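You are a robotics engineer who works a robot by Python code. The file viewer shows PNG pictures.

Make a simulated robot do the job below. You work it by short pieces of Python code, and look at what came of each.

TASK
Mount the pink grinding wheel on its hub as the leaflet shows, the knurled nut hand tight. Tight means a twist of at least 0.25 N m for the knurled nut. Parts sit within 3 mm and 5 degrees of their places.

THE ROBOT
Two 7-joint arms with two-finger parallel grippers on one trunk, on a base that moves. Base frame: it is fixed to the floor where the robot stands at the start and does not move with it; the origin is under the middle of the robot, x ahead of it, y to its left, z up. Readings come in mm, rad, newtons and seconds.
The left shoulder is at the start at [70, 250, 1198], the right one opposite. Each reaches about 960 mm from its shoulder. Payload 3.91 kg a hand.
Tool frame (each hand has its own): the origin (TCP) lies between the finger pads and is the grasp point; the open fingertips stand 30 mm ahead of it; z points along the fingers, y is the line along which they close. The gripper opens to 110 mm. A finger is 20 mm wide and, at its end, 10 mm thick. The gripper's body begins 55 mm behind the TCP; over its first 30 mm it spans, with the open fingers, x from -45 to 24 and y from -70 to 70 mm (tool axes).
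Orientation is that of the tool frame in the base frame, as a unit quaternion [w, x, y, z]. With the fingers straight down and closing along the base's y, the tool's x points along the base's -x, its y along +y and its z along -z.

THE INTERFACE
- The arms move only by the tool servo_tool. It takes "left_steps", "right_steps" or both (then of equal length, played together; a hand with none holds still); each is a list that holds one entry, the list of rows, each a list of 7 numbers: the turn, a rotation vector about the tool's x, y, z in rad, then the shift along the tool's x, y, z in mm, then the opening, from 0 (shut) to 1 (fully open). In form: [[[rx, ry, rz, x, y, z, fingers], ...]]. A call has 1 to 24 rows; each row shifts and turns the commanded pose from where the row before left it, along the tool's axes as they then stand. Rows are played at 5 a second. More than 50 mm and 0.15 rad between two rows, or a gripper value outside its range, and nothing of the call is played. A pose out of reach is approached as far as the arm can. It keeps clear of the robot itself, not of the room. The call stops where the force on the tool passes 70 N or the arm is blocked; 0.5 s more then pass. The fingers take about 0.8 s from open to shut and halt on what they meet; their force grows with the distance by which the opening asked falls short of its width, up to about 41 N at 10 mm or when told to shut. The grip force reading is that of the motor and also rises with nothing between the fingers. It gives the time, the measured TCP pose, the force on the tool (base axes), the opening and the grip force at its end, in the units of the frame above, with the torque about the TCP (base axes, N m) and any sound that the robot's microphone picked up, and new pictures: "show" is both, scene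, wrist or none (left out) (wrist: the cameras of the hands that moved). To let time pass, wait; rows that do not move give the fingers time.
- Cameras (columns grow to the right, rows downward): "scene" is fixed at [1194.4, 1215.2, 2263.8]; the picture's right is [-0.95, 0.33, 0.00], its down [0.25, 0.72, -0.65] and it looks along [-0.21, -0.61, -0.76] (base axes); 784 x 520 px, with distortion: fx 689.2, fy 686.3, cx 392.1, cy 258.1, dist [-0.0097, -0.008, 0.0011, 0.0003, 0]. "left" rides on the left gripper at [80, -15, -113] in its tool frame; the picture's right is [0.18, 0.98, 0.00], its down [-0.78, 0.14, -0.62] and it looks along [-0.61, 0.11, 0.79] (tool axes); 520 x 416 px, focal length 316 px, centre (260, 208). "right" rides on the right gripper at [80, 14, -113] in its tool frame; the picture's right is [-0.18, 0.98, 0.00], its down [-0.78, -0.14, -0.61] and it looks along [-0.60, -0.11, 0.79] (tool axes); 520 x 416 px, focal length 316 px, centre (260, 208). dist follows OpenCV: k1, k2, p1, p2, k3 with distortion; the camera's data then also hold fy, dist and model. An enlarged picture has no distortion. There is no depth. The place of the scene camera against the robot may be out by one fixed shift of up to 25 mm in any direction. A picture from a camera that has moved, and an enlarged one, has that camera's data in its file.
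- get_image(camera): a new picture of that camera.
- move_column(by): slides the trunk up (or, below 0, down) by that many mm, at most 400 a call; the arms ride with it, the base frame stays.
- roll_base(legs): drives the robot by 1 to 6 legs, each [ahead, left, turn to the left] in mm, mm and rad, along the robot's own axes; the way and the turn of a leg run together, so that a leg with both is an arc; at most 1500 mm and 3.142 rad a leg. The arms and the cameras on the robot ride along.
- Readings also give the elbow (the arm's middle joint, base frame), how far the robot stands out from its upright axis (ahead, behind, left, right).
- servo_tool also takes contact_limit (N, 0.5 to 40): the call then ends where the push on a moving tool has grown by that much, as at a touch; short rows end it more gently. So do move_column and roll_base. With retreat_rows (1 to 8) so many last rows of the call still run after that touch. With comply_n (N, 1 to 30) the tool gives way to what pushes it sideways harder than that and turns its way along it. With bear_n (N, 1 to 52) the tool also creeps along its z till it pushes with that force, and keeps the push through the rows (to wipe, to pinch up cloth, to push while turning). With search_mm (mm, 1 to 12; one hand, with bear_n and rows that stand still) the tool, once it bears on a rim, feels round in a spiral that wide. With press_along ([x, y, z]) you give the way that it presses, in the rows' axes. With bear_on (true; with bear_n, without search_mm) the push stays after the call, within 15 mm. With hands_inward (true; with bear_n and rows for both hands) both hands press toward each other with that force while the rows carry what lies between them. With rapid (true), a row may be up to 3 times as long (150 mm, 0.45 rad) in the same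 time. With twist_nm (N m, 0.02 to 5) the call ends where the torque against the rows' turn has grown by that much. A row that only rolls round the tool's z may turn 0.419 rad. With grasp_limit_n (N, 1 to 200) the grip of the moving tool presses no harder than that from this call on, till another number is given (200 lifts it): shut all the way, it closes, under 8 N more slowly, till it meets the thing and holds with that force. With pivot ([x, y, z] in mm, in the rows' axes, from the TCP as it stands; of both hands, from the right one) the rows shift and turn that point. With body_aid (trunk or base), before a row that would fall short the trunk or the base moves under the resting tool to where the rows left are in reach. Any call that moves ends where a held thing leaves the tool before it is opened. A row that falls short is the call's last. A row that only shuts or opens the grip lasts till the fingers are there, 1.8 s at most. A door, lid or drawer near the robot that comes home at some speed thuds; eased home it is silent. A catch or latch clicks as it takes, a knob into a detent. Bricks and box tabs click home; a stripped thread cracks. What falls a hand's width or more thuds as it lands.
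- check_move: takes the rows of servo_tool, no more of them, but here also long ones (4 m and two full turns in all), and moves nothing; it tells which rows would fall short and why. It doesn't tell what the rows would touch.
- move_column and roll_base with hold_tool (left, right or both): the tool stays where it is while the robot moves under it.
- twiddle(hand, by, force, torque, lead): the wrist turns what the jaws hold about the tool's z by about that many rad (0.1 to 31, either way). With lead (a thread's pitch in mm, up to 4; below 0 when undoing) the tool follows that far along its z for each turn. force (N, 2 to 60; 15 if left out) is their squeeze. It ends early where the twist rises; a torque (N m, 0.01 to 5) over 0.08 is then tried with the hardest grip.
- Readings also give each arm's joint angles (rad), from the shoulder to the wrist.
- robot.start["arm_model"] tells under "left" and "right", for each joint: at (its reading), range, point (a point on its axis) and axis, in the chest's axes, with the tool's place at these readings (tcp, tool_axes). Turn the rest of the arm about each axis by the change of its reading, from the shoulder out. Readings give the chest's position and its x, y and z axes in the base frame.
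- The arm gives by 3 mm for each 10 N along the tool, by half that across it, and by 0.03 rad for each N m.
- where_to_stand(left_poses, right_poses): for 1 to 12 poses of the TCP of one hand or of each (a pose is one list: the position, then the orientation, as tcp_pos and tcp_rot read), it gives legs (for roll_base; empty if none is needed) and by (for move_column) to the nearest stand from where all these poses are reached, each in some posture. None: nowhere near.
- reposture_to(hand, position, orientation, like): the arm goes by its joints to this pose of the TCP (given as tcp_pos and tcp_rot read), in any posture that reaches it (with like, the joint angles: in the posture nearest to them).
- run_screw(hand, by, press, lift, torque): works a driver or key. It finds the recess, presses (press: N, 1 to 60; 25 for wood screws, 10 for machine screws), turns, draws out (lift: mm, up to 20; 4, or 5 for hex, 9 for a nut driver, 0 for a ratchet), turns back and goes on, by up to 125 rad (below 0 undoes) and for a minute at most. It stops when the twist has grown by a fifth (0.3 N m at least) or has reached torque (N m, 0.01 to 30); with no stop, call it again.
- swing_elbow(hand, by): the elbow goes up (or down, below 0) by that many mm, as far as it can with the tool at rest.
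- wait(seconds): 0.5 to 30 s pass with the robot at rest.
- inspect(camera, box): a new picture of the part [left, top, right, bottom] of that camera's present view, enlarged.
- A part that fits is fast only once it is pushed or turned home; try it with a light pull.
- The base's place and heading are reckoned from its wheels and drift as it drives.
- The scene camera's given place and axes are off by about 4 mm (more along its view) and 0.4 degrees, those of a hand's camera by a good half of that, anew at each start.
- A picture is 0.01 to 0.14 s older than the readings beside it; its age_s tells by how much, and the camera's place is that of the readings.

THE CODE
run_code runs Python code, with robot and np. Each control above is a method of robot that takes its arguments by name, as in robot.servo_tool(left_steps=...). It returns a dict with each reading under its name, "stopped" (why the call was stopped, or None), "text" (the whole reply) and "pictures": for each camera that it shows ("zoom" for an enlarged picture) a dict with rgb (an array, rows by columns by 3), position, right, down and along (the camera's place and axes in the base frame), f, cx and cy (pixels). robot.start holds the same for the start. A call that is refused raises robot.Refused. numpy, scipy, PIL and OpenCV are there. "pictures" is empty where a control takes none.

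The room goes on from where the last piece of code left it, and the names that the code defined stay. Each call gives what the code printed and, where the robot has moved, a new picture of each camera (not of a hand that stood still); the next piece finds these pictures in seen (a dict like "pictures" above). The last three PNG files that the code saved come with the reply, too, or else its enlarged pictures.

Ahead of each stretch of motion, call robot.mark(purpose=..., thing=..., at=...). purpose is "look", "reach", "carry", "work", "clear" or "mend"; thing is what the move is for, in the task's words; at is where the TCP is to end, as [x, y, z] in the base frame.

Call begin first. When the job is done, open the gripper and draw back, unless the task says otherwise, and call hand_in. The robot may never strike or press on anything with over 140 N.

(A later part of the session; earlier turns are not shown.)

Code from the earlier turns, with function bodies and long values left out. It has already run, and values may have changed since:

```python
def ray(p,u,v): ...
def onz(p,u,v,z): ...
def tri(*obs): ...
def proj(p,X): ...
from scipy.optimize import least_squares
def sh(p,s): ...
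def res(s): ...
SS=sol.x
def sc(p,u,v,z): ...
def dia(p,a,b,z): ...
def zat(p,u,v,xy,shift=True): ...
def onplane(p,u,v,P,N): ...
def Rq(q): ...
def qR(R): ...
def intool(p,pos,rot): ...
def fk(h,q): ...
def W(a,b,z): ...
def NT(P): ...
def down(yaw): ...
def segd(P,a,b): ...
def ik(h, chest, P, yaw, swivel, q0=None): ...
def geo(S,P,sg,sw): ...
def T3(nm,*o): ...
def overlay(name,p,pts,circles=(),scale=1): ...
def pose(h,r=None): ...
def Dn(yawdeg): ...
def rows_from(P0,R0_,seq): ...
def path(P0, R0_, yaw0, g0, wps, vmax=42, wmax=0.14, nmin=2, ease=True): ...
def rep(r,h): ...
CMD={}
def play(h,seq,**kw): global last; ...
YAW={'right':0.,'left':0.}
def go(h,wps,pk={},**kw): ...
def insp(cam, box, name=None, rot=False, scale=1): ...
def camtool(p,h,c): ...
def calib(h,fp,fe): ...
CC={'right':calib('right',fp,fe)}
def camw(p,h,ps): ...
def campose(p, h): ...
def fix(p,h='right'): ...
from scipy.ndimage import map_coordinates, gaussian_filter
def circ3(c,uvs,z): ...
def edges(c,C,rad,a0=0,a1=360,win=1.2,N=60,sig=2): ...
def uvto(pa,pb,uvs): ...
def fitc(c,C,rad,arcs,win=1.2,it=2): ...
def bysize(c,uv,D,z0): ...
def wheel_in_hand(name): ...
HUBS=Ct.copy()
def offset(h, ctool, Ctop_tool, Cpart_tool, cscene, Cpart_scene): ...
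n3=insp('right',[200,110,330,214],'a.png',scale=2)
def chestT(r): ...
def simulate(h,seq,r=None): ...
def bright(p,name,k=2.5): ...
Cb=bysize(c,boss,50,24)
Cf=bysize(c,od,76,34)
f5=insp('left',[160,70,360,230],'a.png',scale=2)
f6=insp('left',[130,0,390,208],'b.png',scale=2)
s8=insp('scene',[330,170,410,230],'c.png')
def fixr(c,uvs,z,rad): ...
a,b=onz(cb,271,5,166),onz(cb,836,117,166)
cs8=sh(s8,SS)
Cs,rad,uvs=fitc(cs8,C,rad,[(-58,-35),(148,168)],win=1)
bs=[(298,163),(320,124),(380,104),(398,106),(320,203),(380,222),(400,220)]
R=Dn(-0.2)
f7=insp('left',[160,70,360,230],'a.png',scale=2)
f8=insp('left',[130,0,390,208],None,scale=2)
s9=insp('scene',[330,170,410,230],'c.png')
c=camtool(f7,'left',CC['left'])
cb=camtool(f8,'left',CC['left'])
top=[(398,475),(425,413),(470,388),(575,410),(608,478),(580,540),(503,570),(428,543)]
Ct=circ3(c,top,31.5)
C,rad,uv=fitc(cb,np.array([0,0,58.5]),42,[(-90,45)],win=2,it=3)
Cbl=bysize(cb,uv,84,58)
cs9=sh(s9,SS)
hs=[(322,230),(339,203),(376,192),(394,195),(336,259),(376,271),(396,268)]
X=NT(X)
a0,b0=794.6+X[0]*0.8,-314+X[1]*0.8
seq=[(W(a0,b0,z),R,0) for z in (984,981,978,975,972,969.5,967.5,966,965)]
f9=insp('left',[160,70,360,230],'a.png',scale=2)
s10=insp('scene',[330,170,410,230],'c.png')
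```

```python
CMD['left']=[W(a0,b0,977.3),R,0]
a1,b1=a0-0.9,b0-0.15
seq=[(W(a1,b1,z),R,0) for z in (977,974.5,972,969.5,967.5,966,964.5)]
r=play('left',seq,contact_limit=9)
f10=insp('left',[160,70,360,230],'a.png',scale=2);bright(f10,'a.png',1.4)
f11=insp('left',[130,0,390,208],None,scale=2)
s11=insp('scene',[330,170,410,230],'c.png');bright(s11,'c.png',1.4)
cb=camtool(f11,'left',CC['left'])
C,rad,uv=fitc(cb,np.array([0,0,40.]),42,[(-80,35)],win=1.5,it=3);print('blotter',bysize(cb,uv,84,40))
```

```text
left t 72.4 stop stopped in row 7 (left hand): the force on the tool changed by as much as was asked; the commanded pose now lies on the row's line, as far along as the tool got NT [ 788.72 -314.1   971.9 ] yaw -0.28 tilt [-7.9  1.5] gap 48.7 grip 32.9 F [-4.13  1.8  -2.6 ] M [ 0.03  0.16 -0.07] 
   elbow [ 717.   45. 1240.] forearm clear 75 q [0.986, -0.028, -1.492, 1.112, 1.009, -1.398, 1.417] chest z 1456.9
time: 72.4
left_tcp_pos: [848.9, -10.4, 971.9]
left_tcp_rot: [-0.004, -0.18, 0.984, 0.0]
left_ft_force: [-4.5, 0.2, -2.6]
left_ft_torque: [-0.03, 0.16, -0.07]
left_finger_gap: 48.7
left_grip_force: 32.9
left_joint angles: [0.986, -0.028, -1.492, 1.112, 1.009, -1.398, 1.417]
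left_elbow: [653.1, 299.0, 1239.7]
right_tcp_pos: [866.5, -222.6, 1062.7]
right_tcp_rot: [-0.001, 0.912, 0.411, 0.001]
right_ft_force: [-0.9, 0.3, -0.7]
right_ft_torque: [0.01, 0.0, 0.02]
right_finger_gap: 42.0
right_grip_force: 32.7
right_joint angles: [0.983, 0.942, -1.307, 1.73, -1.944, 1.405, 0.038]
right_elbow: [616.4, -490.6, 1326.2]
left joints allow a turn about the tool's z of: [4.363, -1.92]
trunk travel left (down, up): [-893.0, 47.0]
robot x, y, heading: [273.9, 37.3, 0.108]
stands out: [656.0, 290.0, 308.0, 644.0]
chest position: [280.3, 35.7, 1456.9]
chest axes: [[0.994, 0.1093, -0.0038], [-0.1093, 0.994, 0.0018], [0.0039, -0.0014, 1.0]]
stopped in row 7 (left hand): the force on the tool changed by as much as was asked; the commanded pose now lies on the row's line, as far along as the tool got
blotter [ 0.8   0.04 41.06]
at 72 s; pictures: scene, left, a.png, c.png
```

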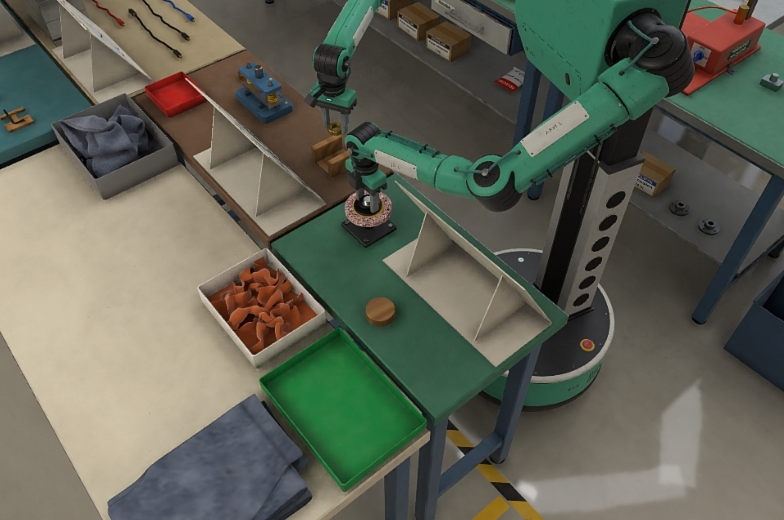

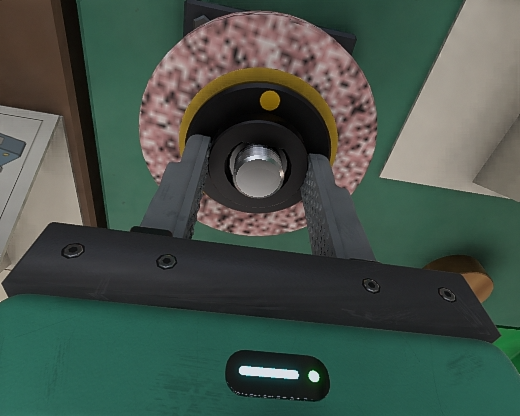

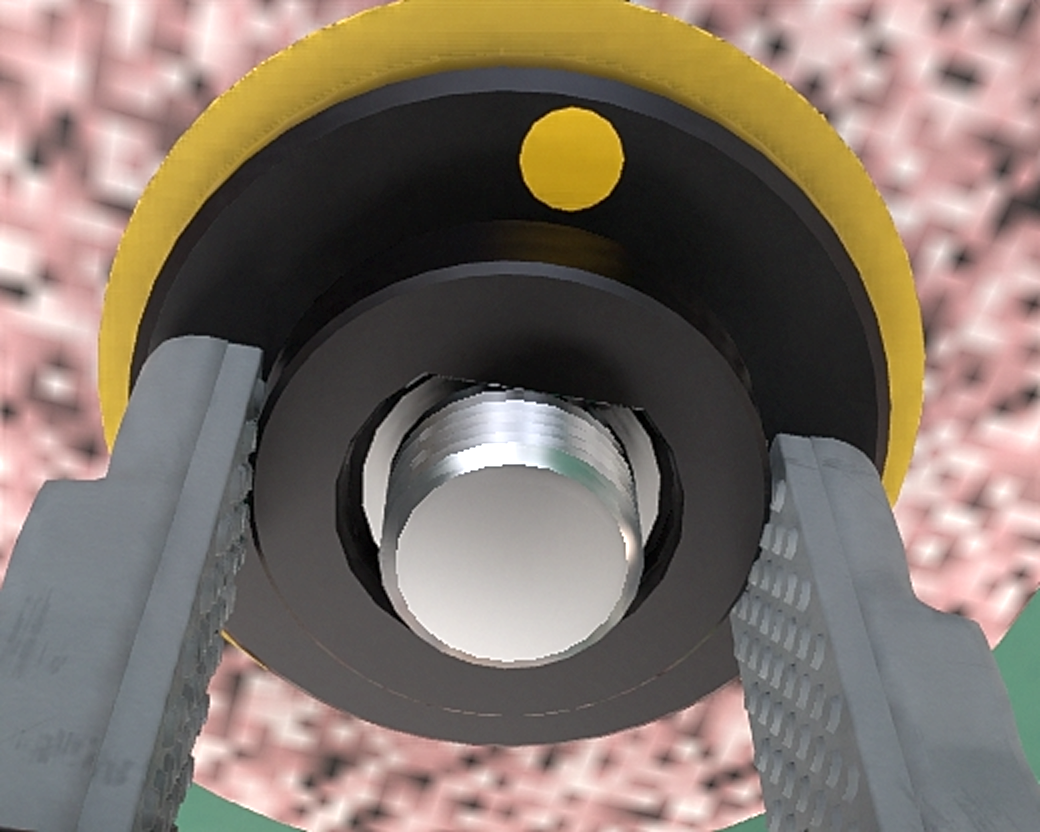

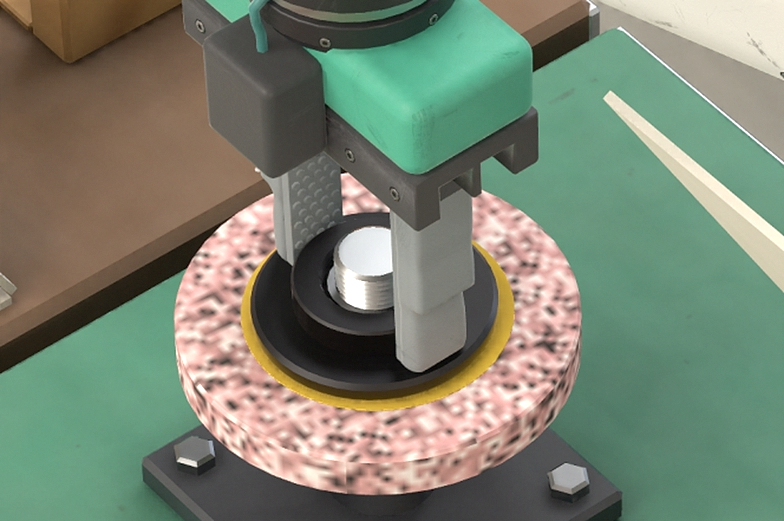

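```python
CMD['left']=[W(a1,b1,968),R,0]
robot.mark(purpose="clear", thing="black flange", at=W(770,90,1290).round().tolist())
a2,b2=a1-0.7,b1+0.3
r=play('left',[(W(a2,b2,967.3),R,0),(W(a2,b2,967.3),R,64/110),(W(a2,b2,967.3),R,64/110),(W(a2,b2,980),R,64/110),(W(a2,b2,1005),R,64/110),(W(a2,b2,1030),R,64/110)])
f12=insp('left',[160,20,360,180],'a.png',scale=2);bright(f12,'a.png',1.4)
P,R_,g=CMD['left'];sl=path(P,R_,YAW['left'],64,[(790,-308,1160,0,64),(780,-160,1265,0,64),(770,90,1290,0,64)],vmax=44)
P,R_,g=CMD['right'];sr=path(P,R_,YAW['right'],0,[(770,-380,1045,-150,0),(786,-313,1008,-148,0)],vmax=36)
k=8;sr=[tuple(CMD['right'])]*k+sr
N=max(len(sl),len(sr));sl+= [sl[-1]]*(N-len(sl));sr+=[sr[-1]]*(N-len(sr))
for a,b in zip(sl,sr): print(NT(a[0]).round(),NT(b[0]).round())
rl=rows_from(*CMD['left'][:2],sl);rr=rows_from(*CMD['right'][:2],sr)
print(robot.check_move(left_steps=[rl],right_steps=[rr])['text'])
```

```text
left t 74.3 stop None NT [ 787.19 -313.62 1032.5 ] yaw -0.28 tilt [-2.7 -3.6] gap 64.0 grip 0.1 F [-0.73  0.06 -0.2 ] M [ 0.02 -0.04  0.03] 
   elbow [ 730.   53. 1260.] forearm clear 121 q [1.042, 0.005, -1.442, 1.243, 1.03, -1.506, 1.471] chest z 1456.9
   meas-cmd [-6.6   0.77  2.5 ] [-3.56  2.7  -1.39]
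["left joints allow a turn about the tool's z of: [4.538, -1.92]"]
[ 793. -314. 1053.] [ 730. -518. 1060.]
[ 792. -313. 1093.] [ 730. -518. 1060.]
[ 791. -311. 1134.] [ 730. -518. 1060.]
[ 789. -304. 1174.] [ 730. -518. 1060.]
[ 787. -278. 1206.] [ 730. -518. 1060.]
[ 785. -245. 1230.] [ 730. -518. 1060.]
[ 783. -209. 1249.] [ 730. -518. 1060.]
[ 781. -170. 1263.] [ 730. -518. 1060.]
[ 778. -130. 1271.] [ 735. -502. 1060.]
[ 777.  -90. 1277.] [ 745. -471. 1058.]
[ 775.  -49. 1282.] [ 754. -440. 1055.]
[ 773.   -8. 1286.] [ 762. -409. 1050.]
[ 772.   33. 1289.] [ 770. -379. 1045.]
[ 770.   74. 1290.] [ 778. -350. 1033.]
[ 770.   90. 1290.] [ 784. -323. 1015.]
[ 770.   90. 1290.] [ 786. -313. 1008.]
every row is in reach
at 74 s; pictures: scene, left, a.png
```

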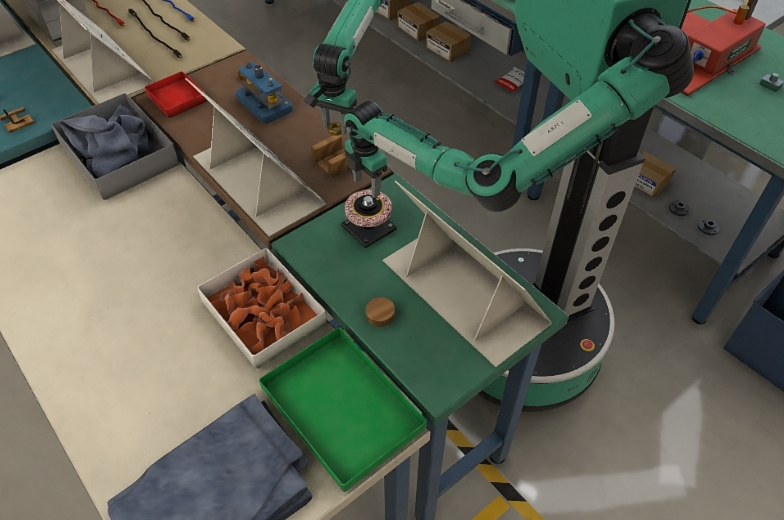

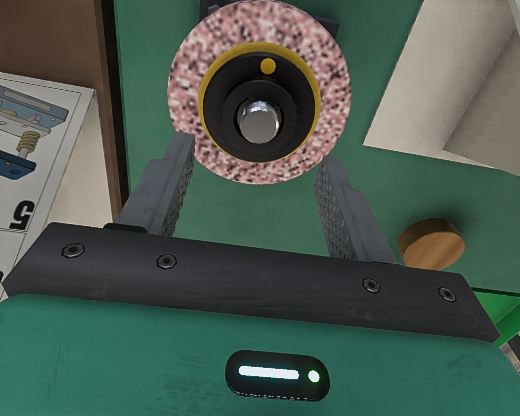

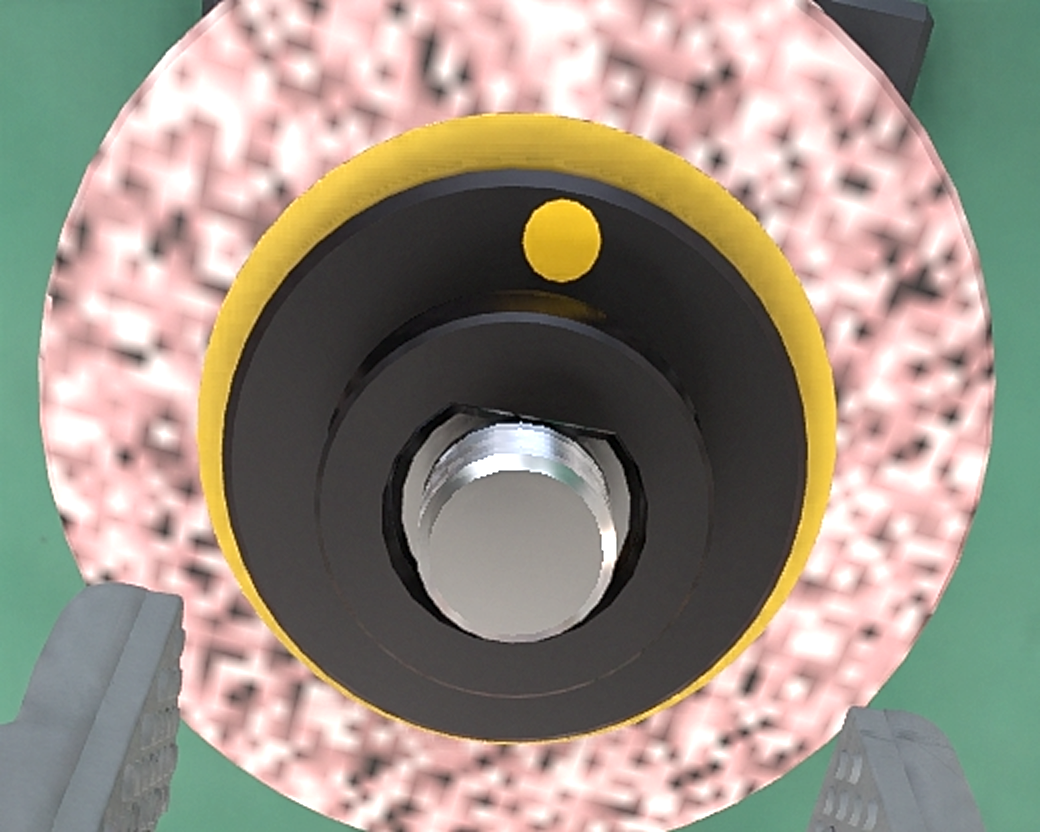

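```python
s12=insp('scene',[340,183,396,225],'b.png');bright(s12,'b.png',1.6)
robot.mark(purpose="carry", thing="knurled nut", at=W(787,-313,988).round().tolist())
r=robot.servo_tool(left_steps=[rl],right_steps=[rr]);last=r;rep(r,'left');rep(r,'right')
assert not r['stopped']
CMD['left']=list(sl[-1]);CMD['right']=list(sr[-1]);YAW['right']=-148;YAW['left']=0
n4=insp('right',[190,90,330,202+10],'a.png',scale=2)
n5=insp('right',[130,0,390,208],None,scale=2)
s13=insp('scene',[338,175,398,220],'c.png');bright(s13,'c.png',1.4)
```

```text
left t 78.5 stop None NT [ 769.2   91.9 1292.4] yaw -0.28 tilt [-5.  -5.2] gap 64.0 grip 0.3 F [-0.55 -0.86  0.7 ] M [-0.02  0.01  0.02] 
   elbow [ 676.  448. 1425.] forearm clear 349 q [1.37, 1.105, -1.251, 2.248, 1.587, -1.731, 1.382] chest z 1456.3
right t 78.5 stop None NT [ 785.37 -311.95 1009.  ] yaw -147.78 tilt [-0.2  2. ] gap 42.0 grip 32.6 F [ 0.11  0.28 -1.4 ] M [ 0.02 -0.01 -0.03] 
   elbow [ 517. -571. 1258.] forearm clear 145 q [0.965, 0.501, -1.398, 1.593, -2.101, 1.449, 0.258] chest z 1456.3
at 79 s; pictures: scene, right, left, b.png, a.png, c.png
```

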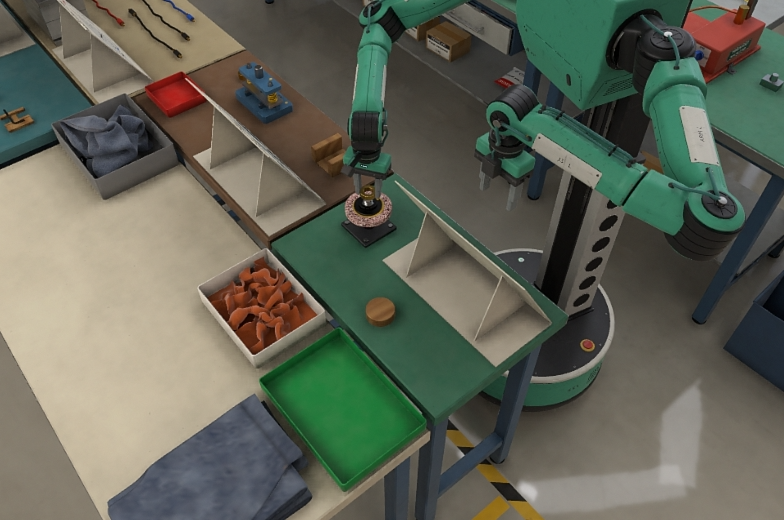

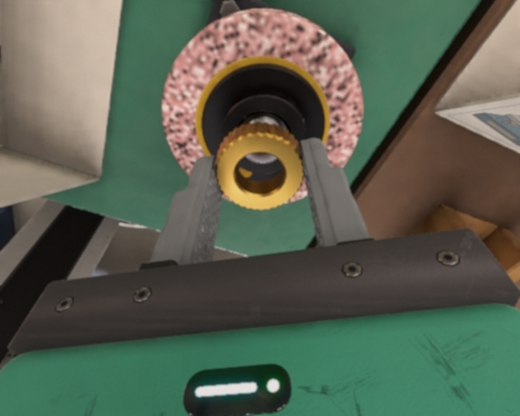

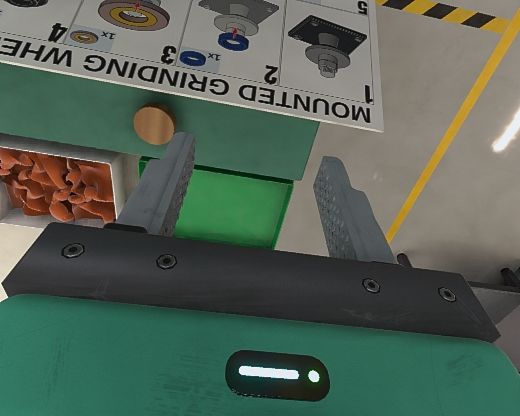

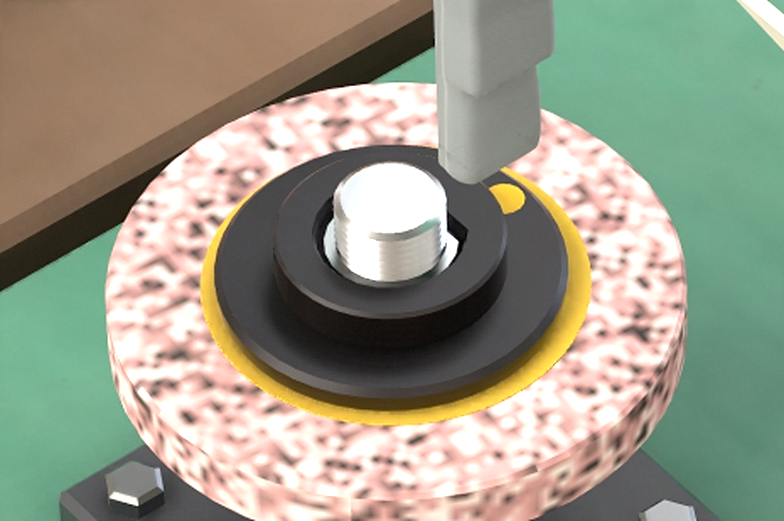

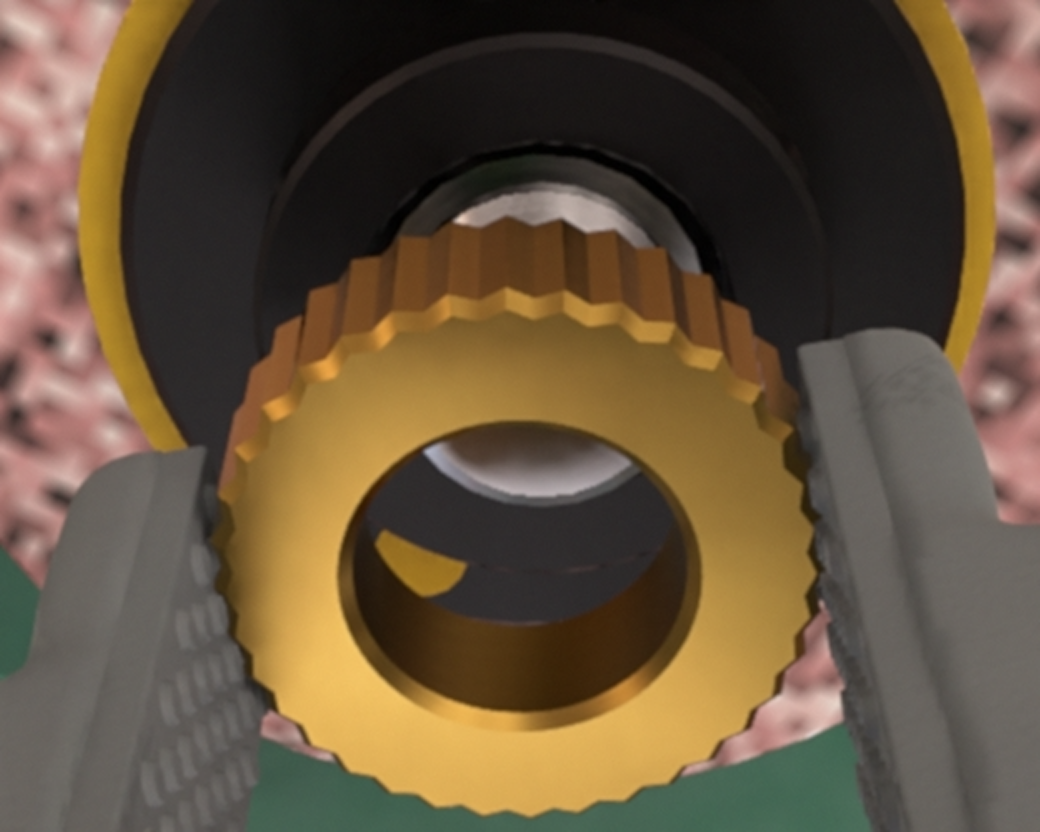

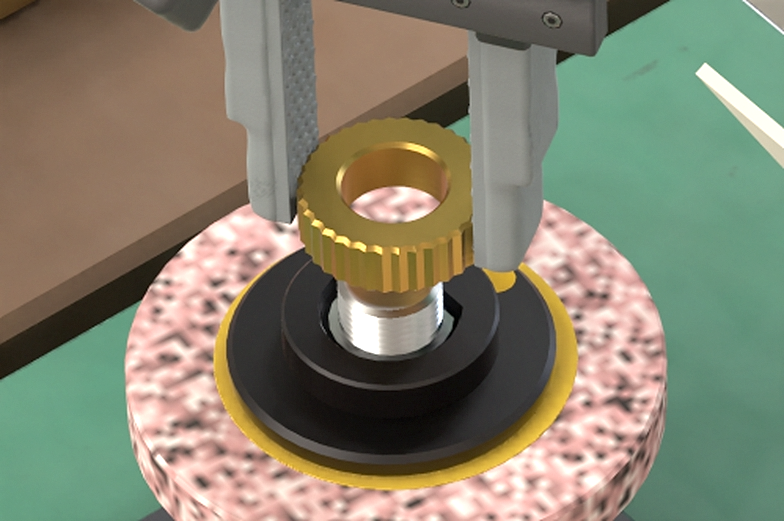

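```python
c=camtool(n4,'right',CC['right']);cb=camtool(n5,'right',CC['right'])
c3=camtool(n3,'right',CC['right'])
tips=[(147,367),(218,272),(331,204),(464,177),(600,195),(718,252),(803,342),(836,558),(790,655),(711,733),(612,780),(494,801),(381,788),(281,747),(199,680),(137,582)]
Cn=bysize(c3,tips,44,25);print('nut',Cn,circ3(c3,tips,Cn[2])[2])
bt=[(338,575),(385,468),(518,420),(650,462),(701,568),(655,682),(520,730),(390,686)]
Cnb,rn,e=circ3(c,bt,Cn[2]-1);print('nut bore',Cnb,rn,e)
C,rad,uv=fitc(cb,np.array([0,0,78.]),42,[(-110,70)],win=3,it=3);Cbl=bysize(cb,uv,84,78);print('blotter',Cbl,len(uv))
top=[(433,447),(455,470),(495,490),(540,496),(585,490),(620,474),(633,463)]
print(circ3(c,top,Cbl[2]-26.5));Ct=fixr(c,top,Cbl[2]-26.5,10.55);print(Ct)
cs13=sh(s13,SS)
C,rad,e=circ3(cs13,[(335,183),(352,154),(393,141),(434,153),(451,182),(434,212),(393,224),(352,212)],990);print(C,rad,e)
C2,rad2,uv=fitc(cs13,C,rad,[(0,360)],win=.5);print(C2,rad2)
X=NT(offset('right',c,Ct[0],Cnb,cs13,C))
# flange seat, from the scene camera
cs12=sh(s12,SS)
Cz,rz,e=circ3(cs12,[(273,236),(300,178),(315,298),(392,318),(470,295),(508,232),(485,183)],949);print('flange top',Cz,rz,e,HUBS)
```

```text
nut [-0.47 -0.11 22.  ] [ 0.06  0.14  0.09  0.02 -0.09 -0.07 -0.05 -0.07  0.01  0.14  0.03  0.09
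  0.02 -0.07 -0.18 -0.08]
nut bore [-0.36 -0.26 21.  ] 12.957559631956626 [-0.07  0.08 -0.1   0.14 -0.14  0.11 -0.08  0.08]
blotter [-2.03  1.   78.71] 37
(array([-0.57,  1.52, 52.21]), np.float64(11.06767160196686), array([-0.05,  0.07,  0.03, -0.09,  0.  ,  0.06, -0.03]))
(array([-1.17,  1.36, 52.21]), array([ 0.09,  0.1 , -0.05, -0.19, -0.04,  0.12,  0.09]))
[844.73  -9.72 990.  ] 13.157849021954256 [-0.06  0.04  0.17 -0.12 -0.14  0.15  0.08 -0.12]
[844.58  -9.92 990.  ] 13.019696282956517
offset NT [  0.52  -1.78 -30.95] miss 0.2 hand ray [  0.18  -1.81 -31.21] [-0.42 -0.18 -0.89] scene ray [  1.64  -0.58 -29.5 ] [-0.43 -0.57 -0.7 ]
flange top [846.26 -10.82 949.  ] 25.24410646992996 [-0.22  0.44 -0.35  0.18  0.27 -0.04 -0.31] [846.47  -9.68 960.5 ]
at 79 s; pictures: none, as the robot has not moved
```

```python
R=CMD['right'][1];a0,b0=786+X[0],-313+X[1]
r=play('right',[(W(a0,b0,1003),R,0),(W(a0,b0,997),R,0),(W(a0,b0,993.5),R,0)])
def nutlook(zb):
    global n6,n7,s14
    n6=insp('right',[190,90,330,212],'a.png',scale=2)
    n7=insp('right',[130,0,390,208],None,scale=2)
    s14=insp('scene',[338,178,398,223],'c.png');bright(s14,'c.png',1.4)
    cb=camtool(n7,'right',CC['right'])
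    C,rad,uv=fitc(cb,np.array([-1,0,zb]),42,[(-100,60)],win=2.5,it=3);Cbl=bysize(cb,uv,84,zb);print('blotter',Cbl,len(uv));return Cbl
nutlook(64.)
```

```text
right t 79.4 stop None NT [ 786.62 -313.72  997.2 ] yaw -147.68 tilt [-0.2  2. ] gap 42.0 grip 32.9 F [-0.19  0.07 -1.  ] M [-0.03  0.03  0.02] 
   elbow [ 521. -566. 1250.] forearm clear 139 q [0.953, 0.492, -1.405, 1.564, -2.112, 1.426, 0.244] chest z 1456.3
   meas-cmd [0.1  1.07 3.7 ] [1.99 0.19 5.63]
["right joints allow a turn about the tool's z of: [3.316, -3.316]"]
blotter [-3.   -0.84 66.36] 37
at 79 s; pictures: scene, right, a.png, c.png
```

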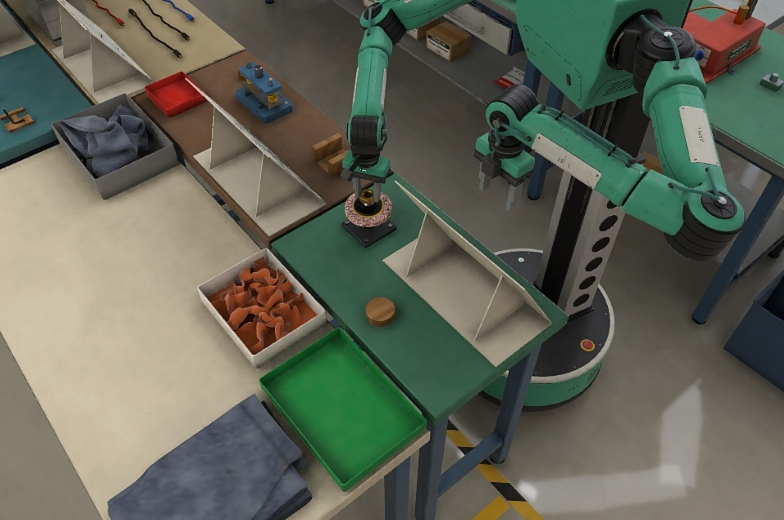

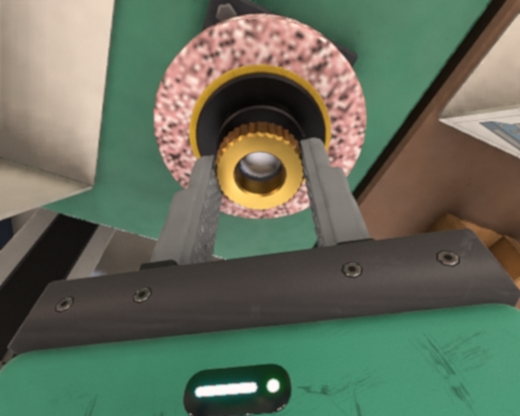

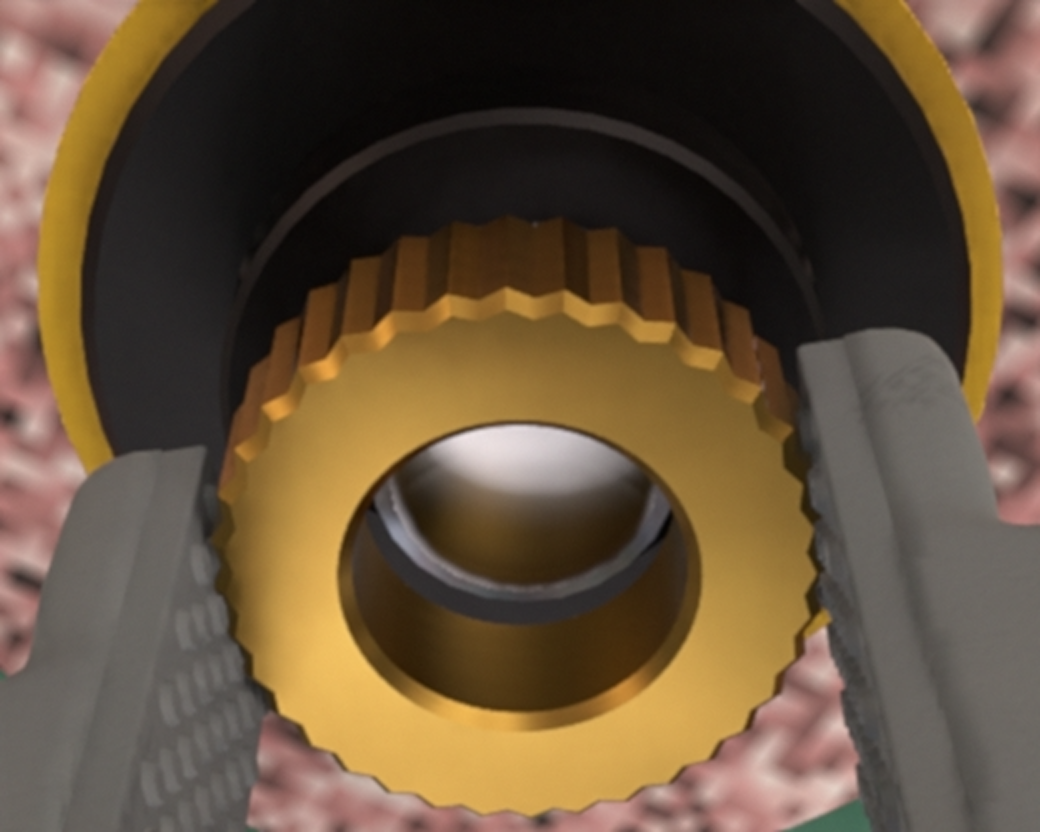

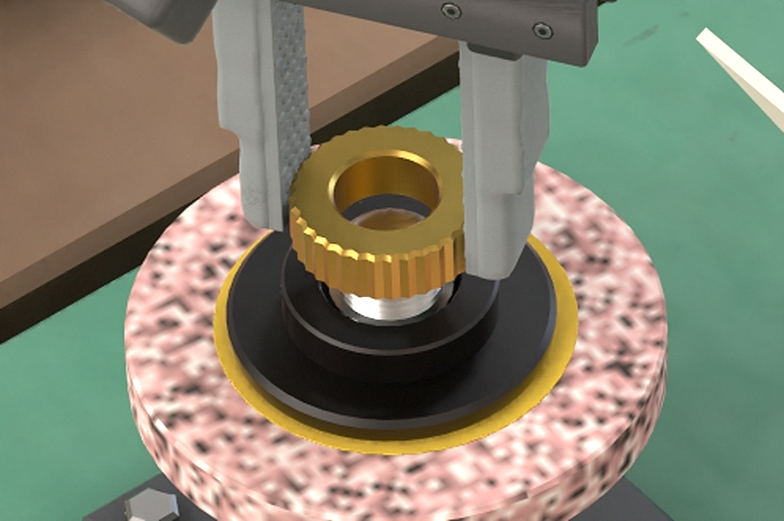

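```python
c=camtool(n6,'right',CC['right'])
top=[(394,478),(408,520),(445,562),(485,580),(525,585),(570,577),(615,552),(643,515),(652,485)]
print(circ3(c,top,39.5));Ct=fixr(c,top,39.5,10.55);print(Ct)
cs14=sh(s14,SS)
C,rad,e=circ3(cs14,[(328,191),(345,162),(385,149),(426,161),(443,190),(426,220),(385,232),(344,220)],977.5)
C2,rad2,uv=fitc(cs14,C,rad,[(0,360)],win=.5);print(C,C2,rad2)
X=NT(offset('right',c,Ct[0],Cnb,cs14,C2));assert np.abs(X[:2]).max()<2.5
a0,b0=a0+X[0]*0.85,b0+X[1]*0.85
seq=[(W(a0,b0,z),R,0) for z in (993,991.5,990,988.5,987,985.5,984,982.5,981,979.5,978)]
r=play('right',seq,contact_limit=6)
nutlook(58.)
```

```text
(array([-2.09, -0.25, 39.5 ]), np.float64(10.102332477812645), array([ 0.04, -0.08,  0.03,  0.02,  0.  , -0.03,  0.03,  0.  , -0.01]))
(array([-1.53, -0.16, 39.5 ]), array([-0.38, -0.29,  0.04,  0.11,  0.13,  0.06, -0.01, -0.22, -0.39]))
[847.02  -9.49 977.5 ] [847.02  -9.91 977.5 ] 12.919614244620181
offset NT [ -1.07  -0.68 -18.4 ] miss 0.17 hand ray [ -0.93  -0.71 -18.5 ] [-0.45 -0.18 -0.87] scene ray [ -0.43   0.41 -17.  ] [-0.43 -0.57 -0.7 ]
right t 81.3 stop stopped in row 7 (right hand): the force on the tool changed by as much as was asked; the commanded pose now lies on the row's line, as far along as the tool got NT [ 786.5  -314.31  992.2 ] yaw -147.68 tilt [-2.4  3.8] gap 42.0 grip 32.5 F [-2.18  0.19  0.2 ] M [ 0.02  0.1  -0.01] 
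   elbow [ 518. -568. 1248.] forearm clear 138 q [0.948, 0.49, -1.407, 1.553, -2.112, 1.419, 0.237] chest z 1457.0
time: 81.3
left_tcp_pos: [684.8, 361.6, 1292.6]
left_tcp_rot: [-0.001, -0.18, 0.984, -0.002]
left_ft_force: [0.1, 0.6, -0.1]
left_ft_torque: [0.0, -0.04, -0.01]
left_finger_gap: 64.0
left_grip_force: 0.0
left_joint angles: [1.37, 1.105, -1.251, 2.246, 1.587, -1.733, 1.382]
left_elbow: [470.4, 660.5, 1425.2]
right_tcp_pos: [846.9, -11.4, 992.2]
right_tcp_rot: [-0.002, 0.894, 0.449, -0.001]
right_ft_force: [-2.1, -0.6, 0.2]
right_ft_torque: [-0.02, 0.1, -0.01]
right_finger_gap: 42.0
right_grip_force: 32.5
right_joint angles: [0.948, 0.49, -1.407, 1.553, -2.112, 1.419, 0.237]
right_elbow: [687.1, -344.6, 1248.2]
right joints allow a turn about the tool's z of: [3.316, -3.316]
trunk travel left (down, up): [-893.0, 47.0]
robot x, y, heading: [273.9, 37.3, 0.108]
stands out: [655.0, 290.0, 675.0, 497.0]
chest position: [280.2, 40.5, 1457.0]
chest axes: [[0.994, 0.1093, -0.0033], [-0.1093, 0.994, -0.0008], [0.0032, 0.0012, 1.0]]
stopped in row 7 (right hand): the force on the tool changed by as much as was asked; the commanded pose now lies on the row's line, as far along as the tool got
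blotter [-1.77 -0.8  61.43] 34
at 81 s; pictures: scene, right, a.png, c.png
```

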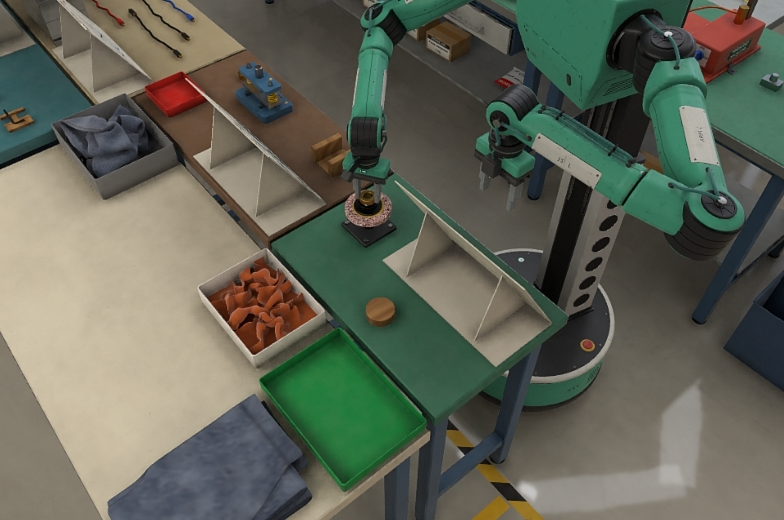

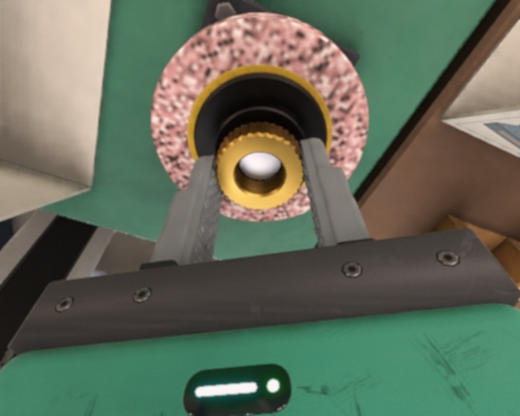

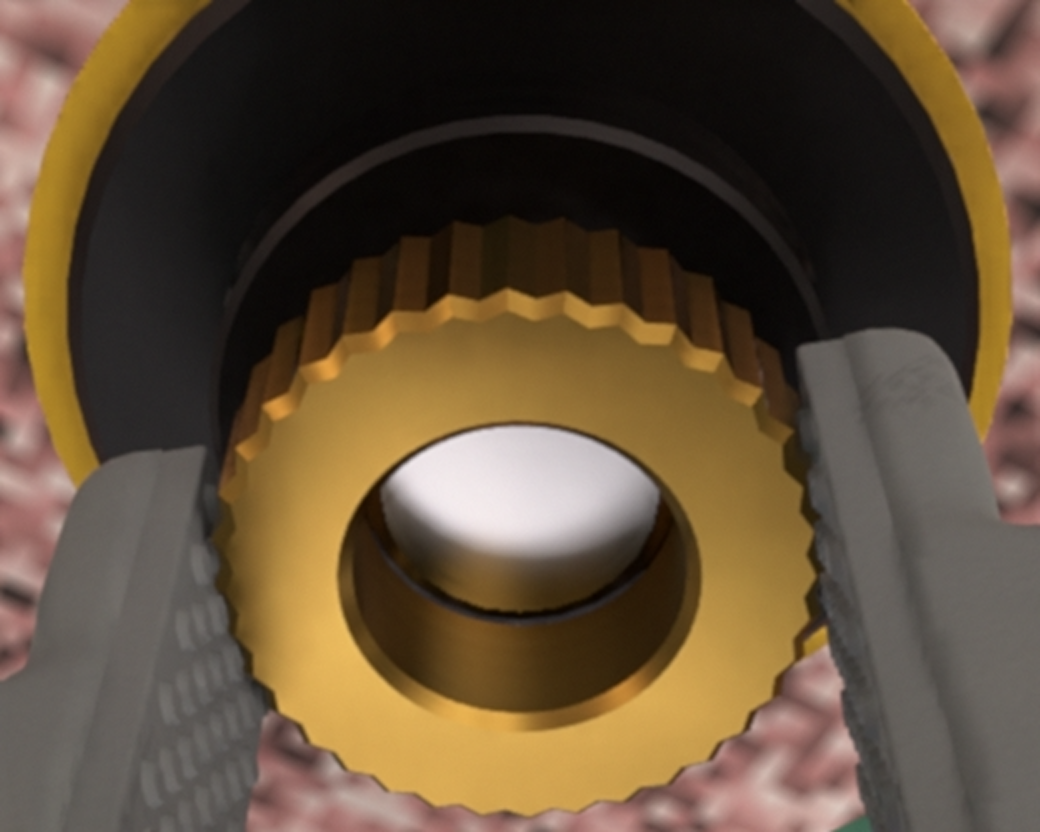

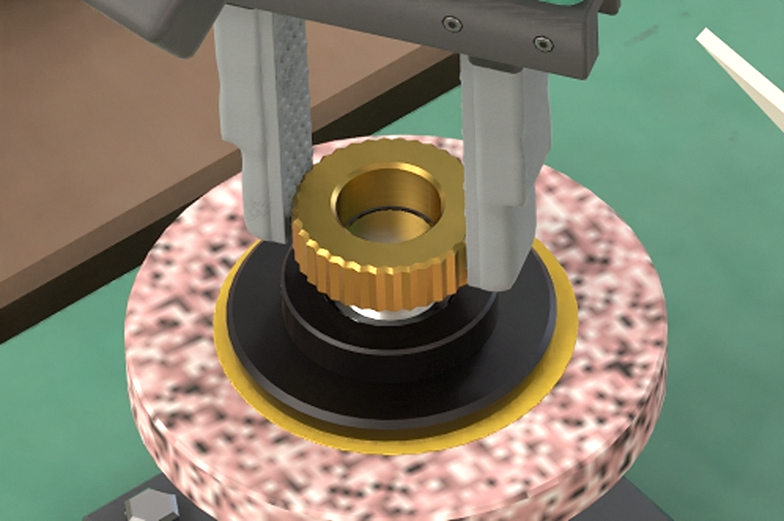

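```python
robot.mark(purpose="work", thing="knurled nut", at=W(786,-314.5,981).round().tolist())
def nutz():
    s=insp('scene',[345,183,391,217]);cs=sh(s,SS);best=None
    im=gaussian_filter(s['rgb'].astype(float),(1.5,1.5,0))
    return s
def blot(zb):
    p=insp('right',[130,0,390,208],None,scale=2);cb=camtool(p,'right',CC['right'])
    C,rad,uv=fitc(cb,np.array([-0.5,0,zb]),42,[(-100,60)],win=2.5,it=3);return bysize(cb,uv,84,zb)
rows=[[0,0,0,0,0,0,0]]*2+[[0,0,a,0,0,0,0] for a in (0.12,0.22,0.28,0.28,0.28,0.28,0.28,0.28,0.28,0.2,0.1)]
r=robot.servo_tool(right_steps=[rows],bear_n=5,twist_nm=0.3);last=r;rep(r,'right')
def extra(r): print([l for l in r['text'].split('\n') if not l.startswith(('left_','right_','time','trunk','robot x','stands','chest'))])
extra(r)
nutlook(60.)
```

```text
right t 84.3 stop None NT [ 787.14 -312.63  990.5 ] yaw 63.31 tilt [ 4.5 -0.4] gap 42.0 grip 32.7 F [-0.59  2.37  0.6 ] M [0.   0.01 0.04] 
   elbow [ 469. -507. 1162.] forearm clear 135 q [0.637, 0.372, -0.942, 1.553, -2.429, 1.665, 2.632] chest z 1456.5
["right joints allow a turn about the tool's z of: [0.698, -5.934]"]
blotter [-0.25  0.43 59.75] 36
at 84 s; pictures: scene, right, a.png, c.png
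```

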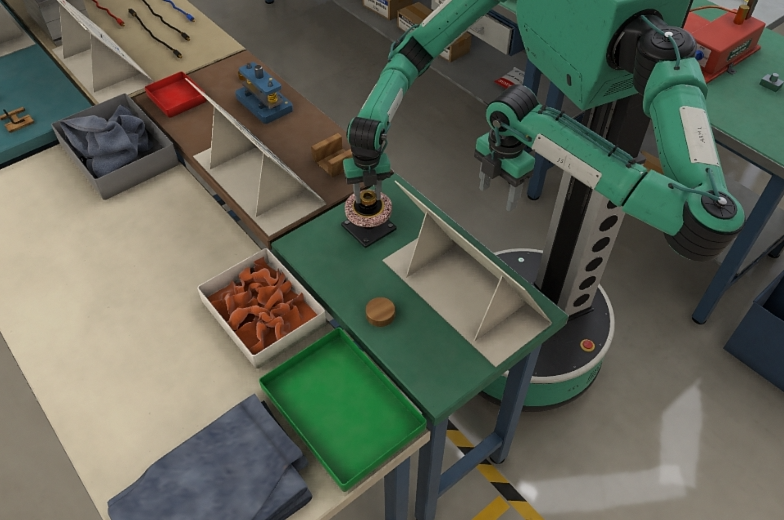

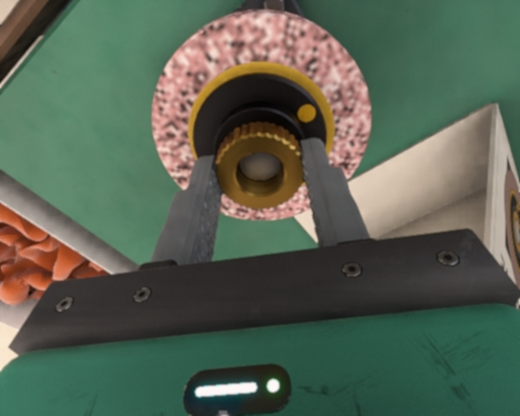

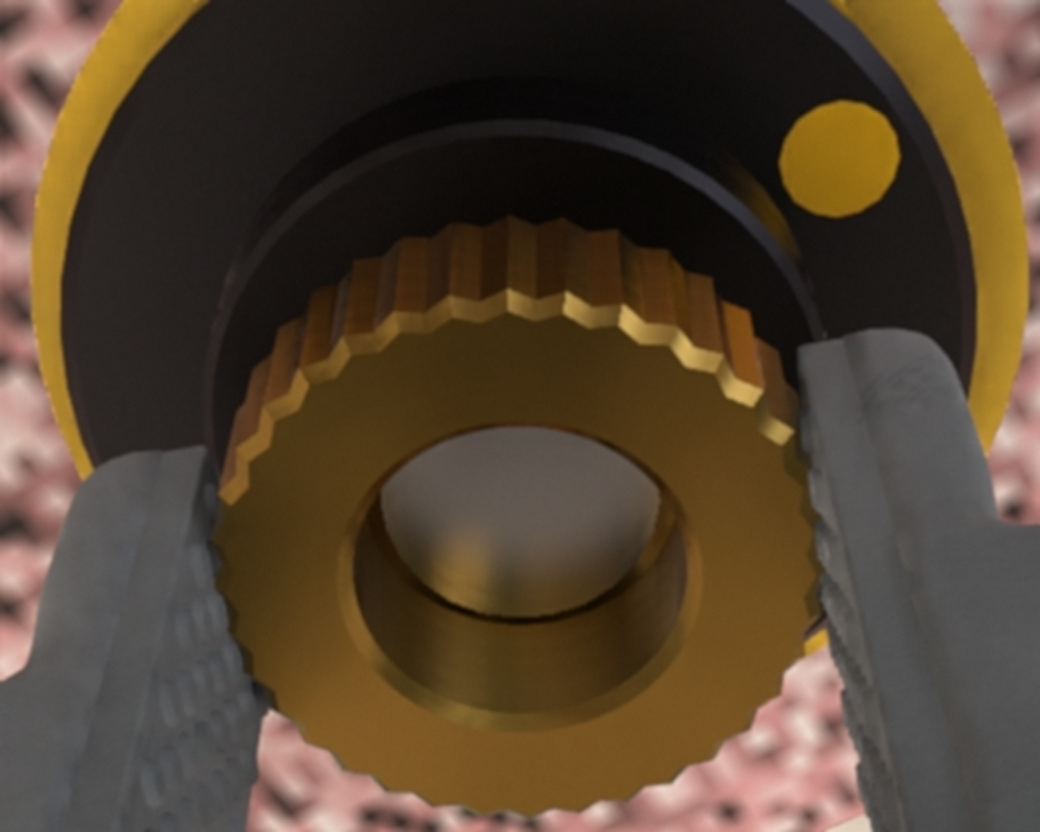

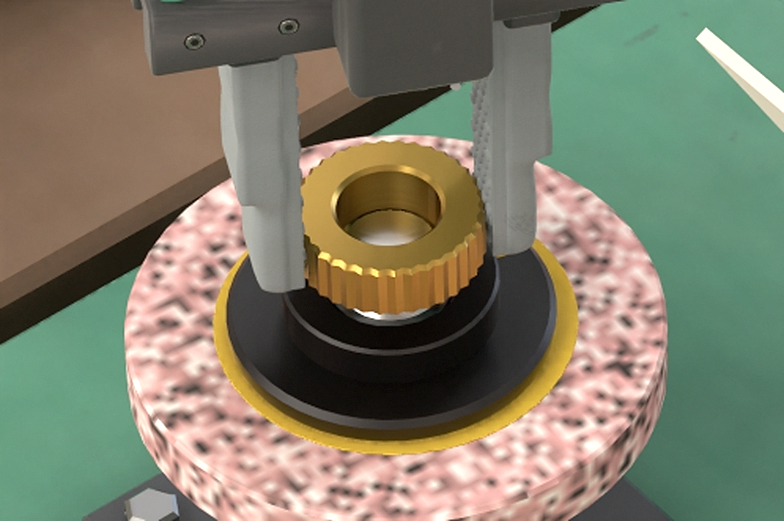

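```python
def nuth(z0,s=None):
    s=s or insp('scene',[338,178,398,223]);cs=sh(s,SS)
    C,rad,uv=fitc(cs,np.r_[HUBS[:2],z0],13.05,[(0,360)],win=.55,it=2)
    o=cs['position'];d=C-o;k=((HUBS[:2]-o[:2])@d[:2])/(d[:2]@d[:2]);Q=o+k*d
    return round(Q[2],2),round(rad,2),round(np.linalg.norm(Q[:2]-HUBS[:2]),2)
cs14=sh(s14,SS);print(zat(s14,388,205,HUBS[:2]))
H=nuth(zat(s14,388,205,HUBS[:2])[2],s14);print(H);HN=H[0]
OP=52/110
def back(total=2.6,dx=0,dy=0):
    prof=np.array([0.2,0.38,0.41,0.41,0.41,0.41,0.38]);prof=prof*total/prof.sum()
    rows=[[0,0,0,dx,dy,0,OP]]+[[0,0,-float(a),0,0,0,OP] for a in prof]+[[0,0,0,0,0,0,OP],[0,0,0,0,0,0,0]]
    return robot.servo_tool(right_steps=[rows],grasp_limit_n=GL)
def turn(feed,tw=0.25):
    rows=[[0,0,0.14,0,0,feed*0.7,0]]+[[0,0,a,0,0,0,0] for a in (0.3,0.35,0.35,0.35,0.35,0.35,0.27)]+[[0,0,0.14,0,0,feed*0.3,0]]
    return robot.servo_tool(right_steps=[rows],twist_nm=tw)
GL=16
last=r=back();rep(r,'right');extra(r);print(nuth(HN))
if not r['stopped'] and 40<r['right_finger_gap']<45:
    last=r=turn(0.85);rep(r,'right');extra(r);H=nuth(HN-0.8);print(H);HN=H[0]
nutlook(59.)
```

```text
[846.53  -9.69 972.55]
(np.float64(972.7), np.float64(13.0), np.float64(0.05))
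right t 87.6 stop None NT [ 785.99 -312.3   988.6 ] yaw -147.93 tilt [1.6 4.2] gap 42.1 grip 16.2 F [-0.88  2.16 -0.1 ] M [ 0.02 -0.04 -0.01] 
   elbow [ 518. -564. 1251.] forearm clear 134 q [0.953, 0.49, -1.422, 1.55, -2.114, 1.407, 0.248] chest z 1458.0
["right joints allow a turn about the tool's z of: [3.316, -3.316]"]
(np.float64(972.73), np.float64(12.96), np.float64(0.15))
right t 89.8 stop None NT [ 786.6 -313.5  988.9] yaw 62.83 tilt [0. 0.] gap 42.0 grip 15.8 F [-0.95  2.83  0.2 ] M [ 0.05 -0.09  0.  ] 
   elbow [ 470. -513. 1163.] forearm clear 135 q [0.646, 0.377, -0.96, 1.548, -2.416, 1.653, 2.644] chest z 1458.0
["right joints allow a turn about the tool's z of: [0.698, -5.934]"]
(np.float64(971.93), np.float64(12.97), np.float64(0.06))
blotter [-0.84  0.36 56.96] 34
at 90 s; pictures: scene, right, a.png, c.png
```

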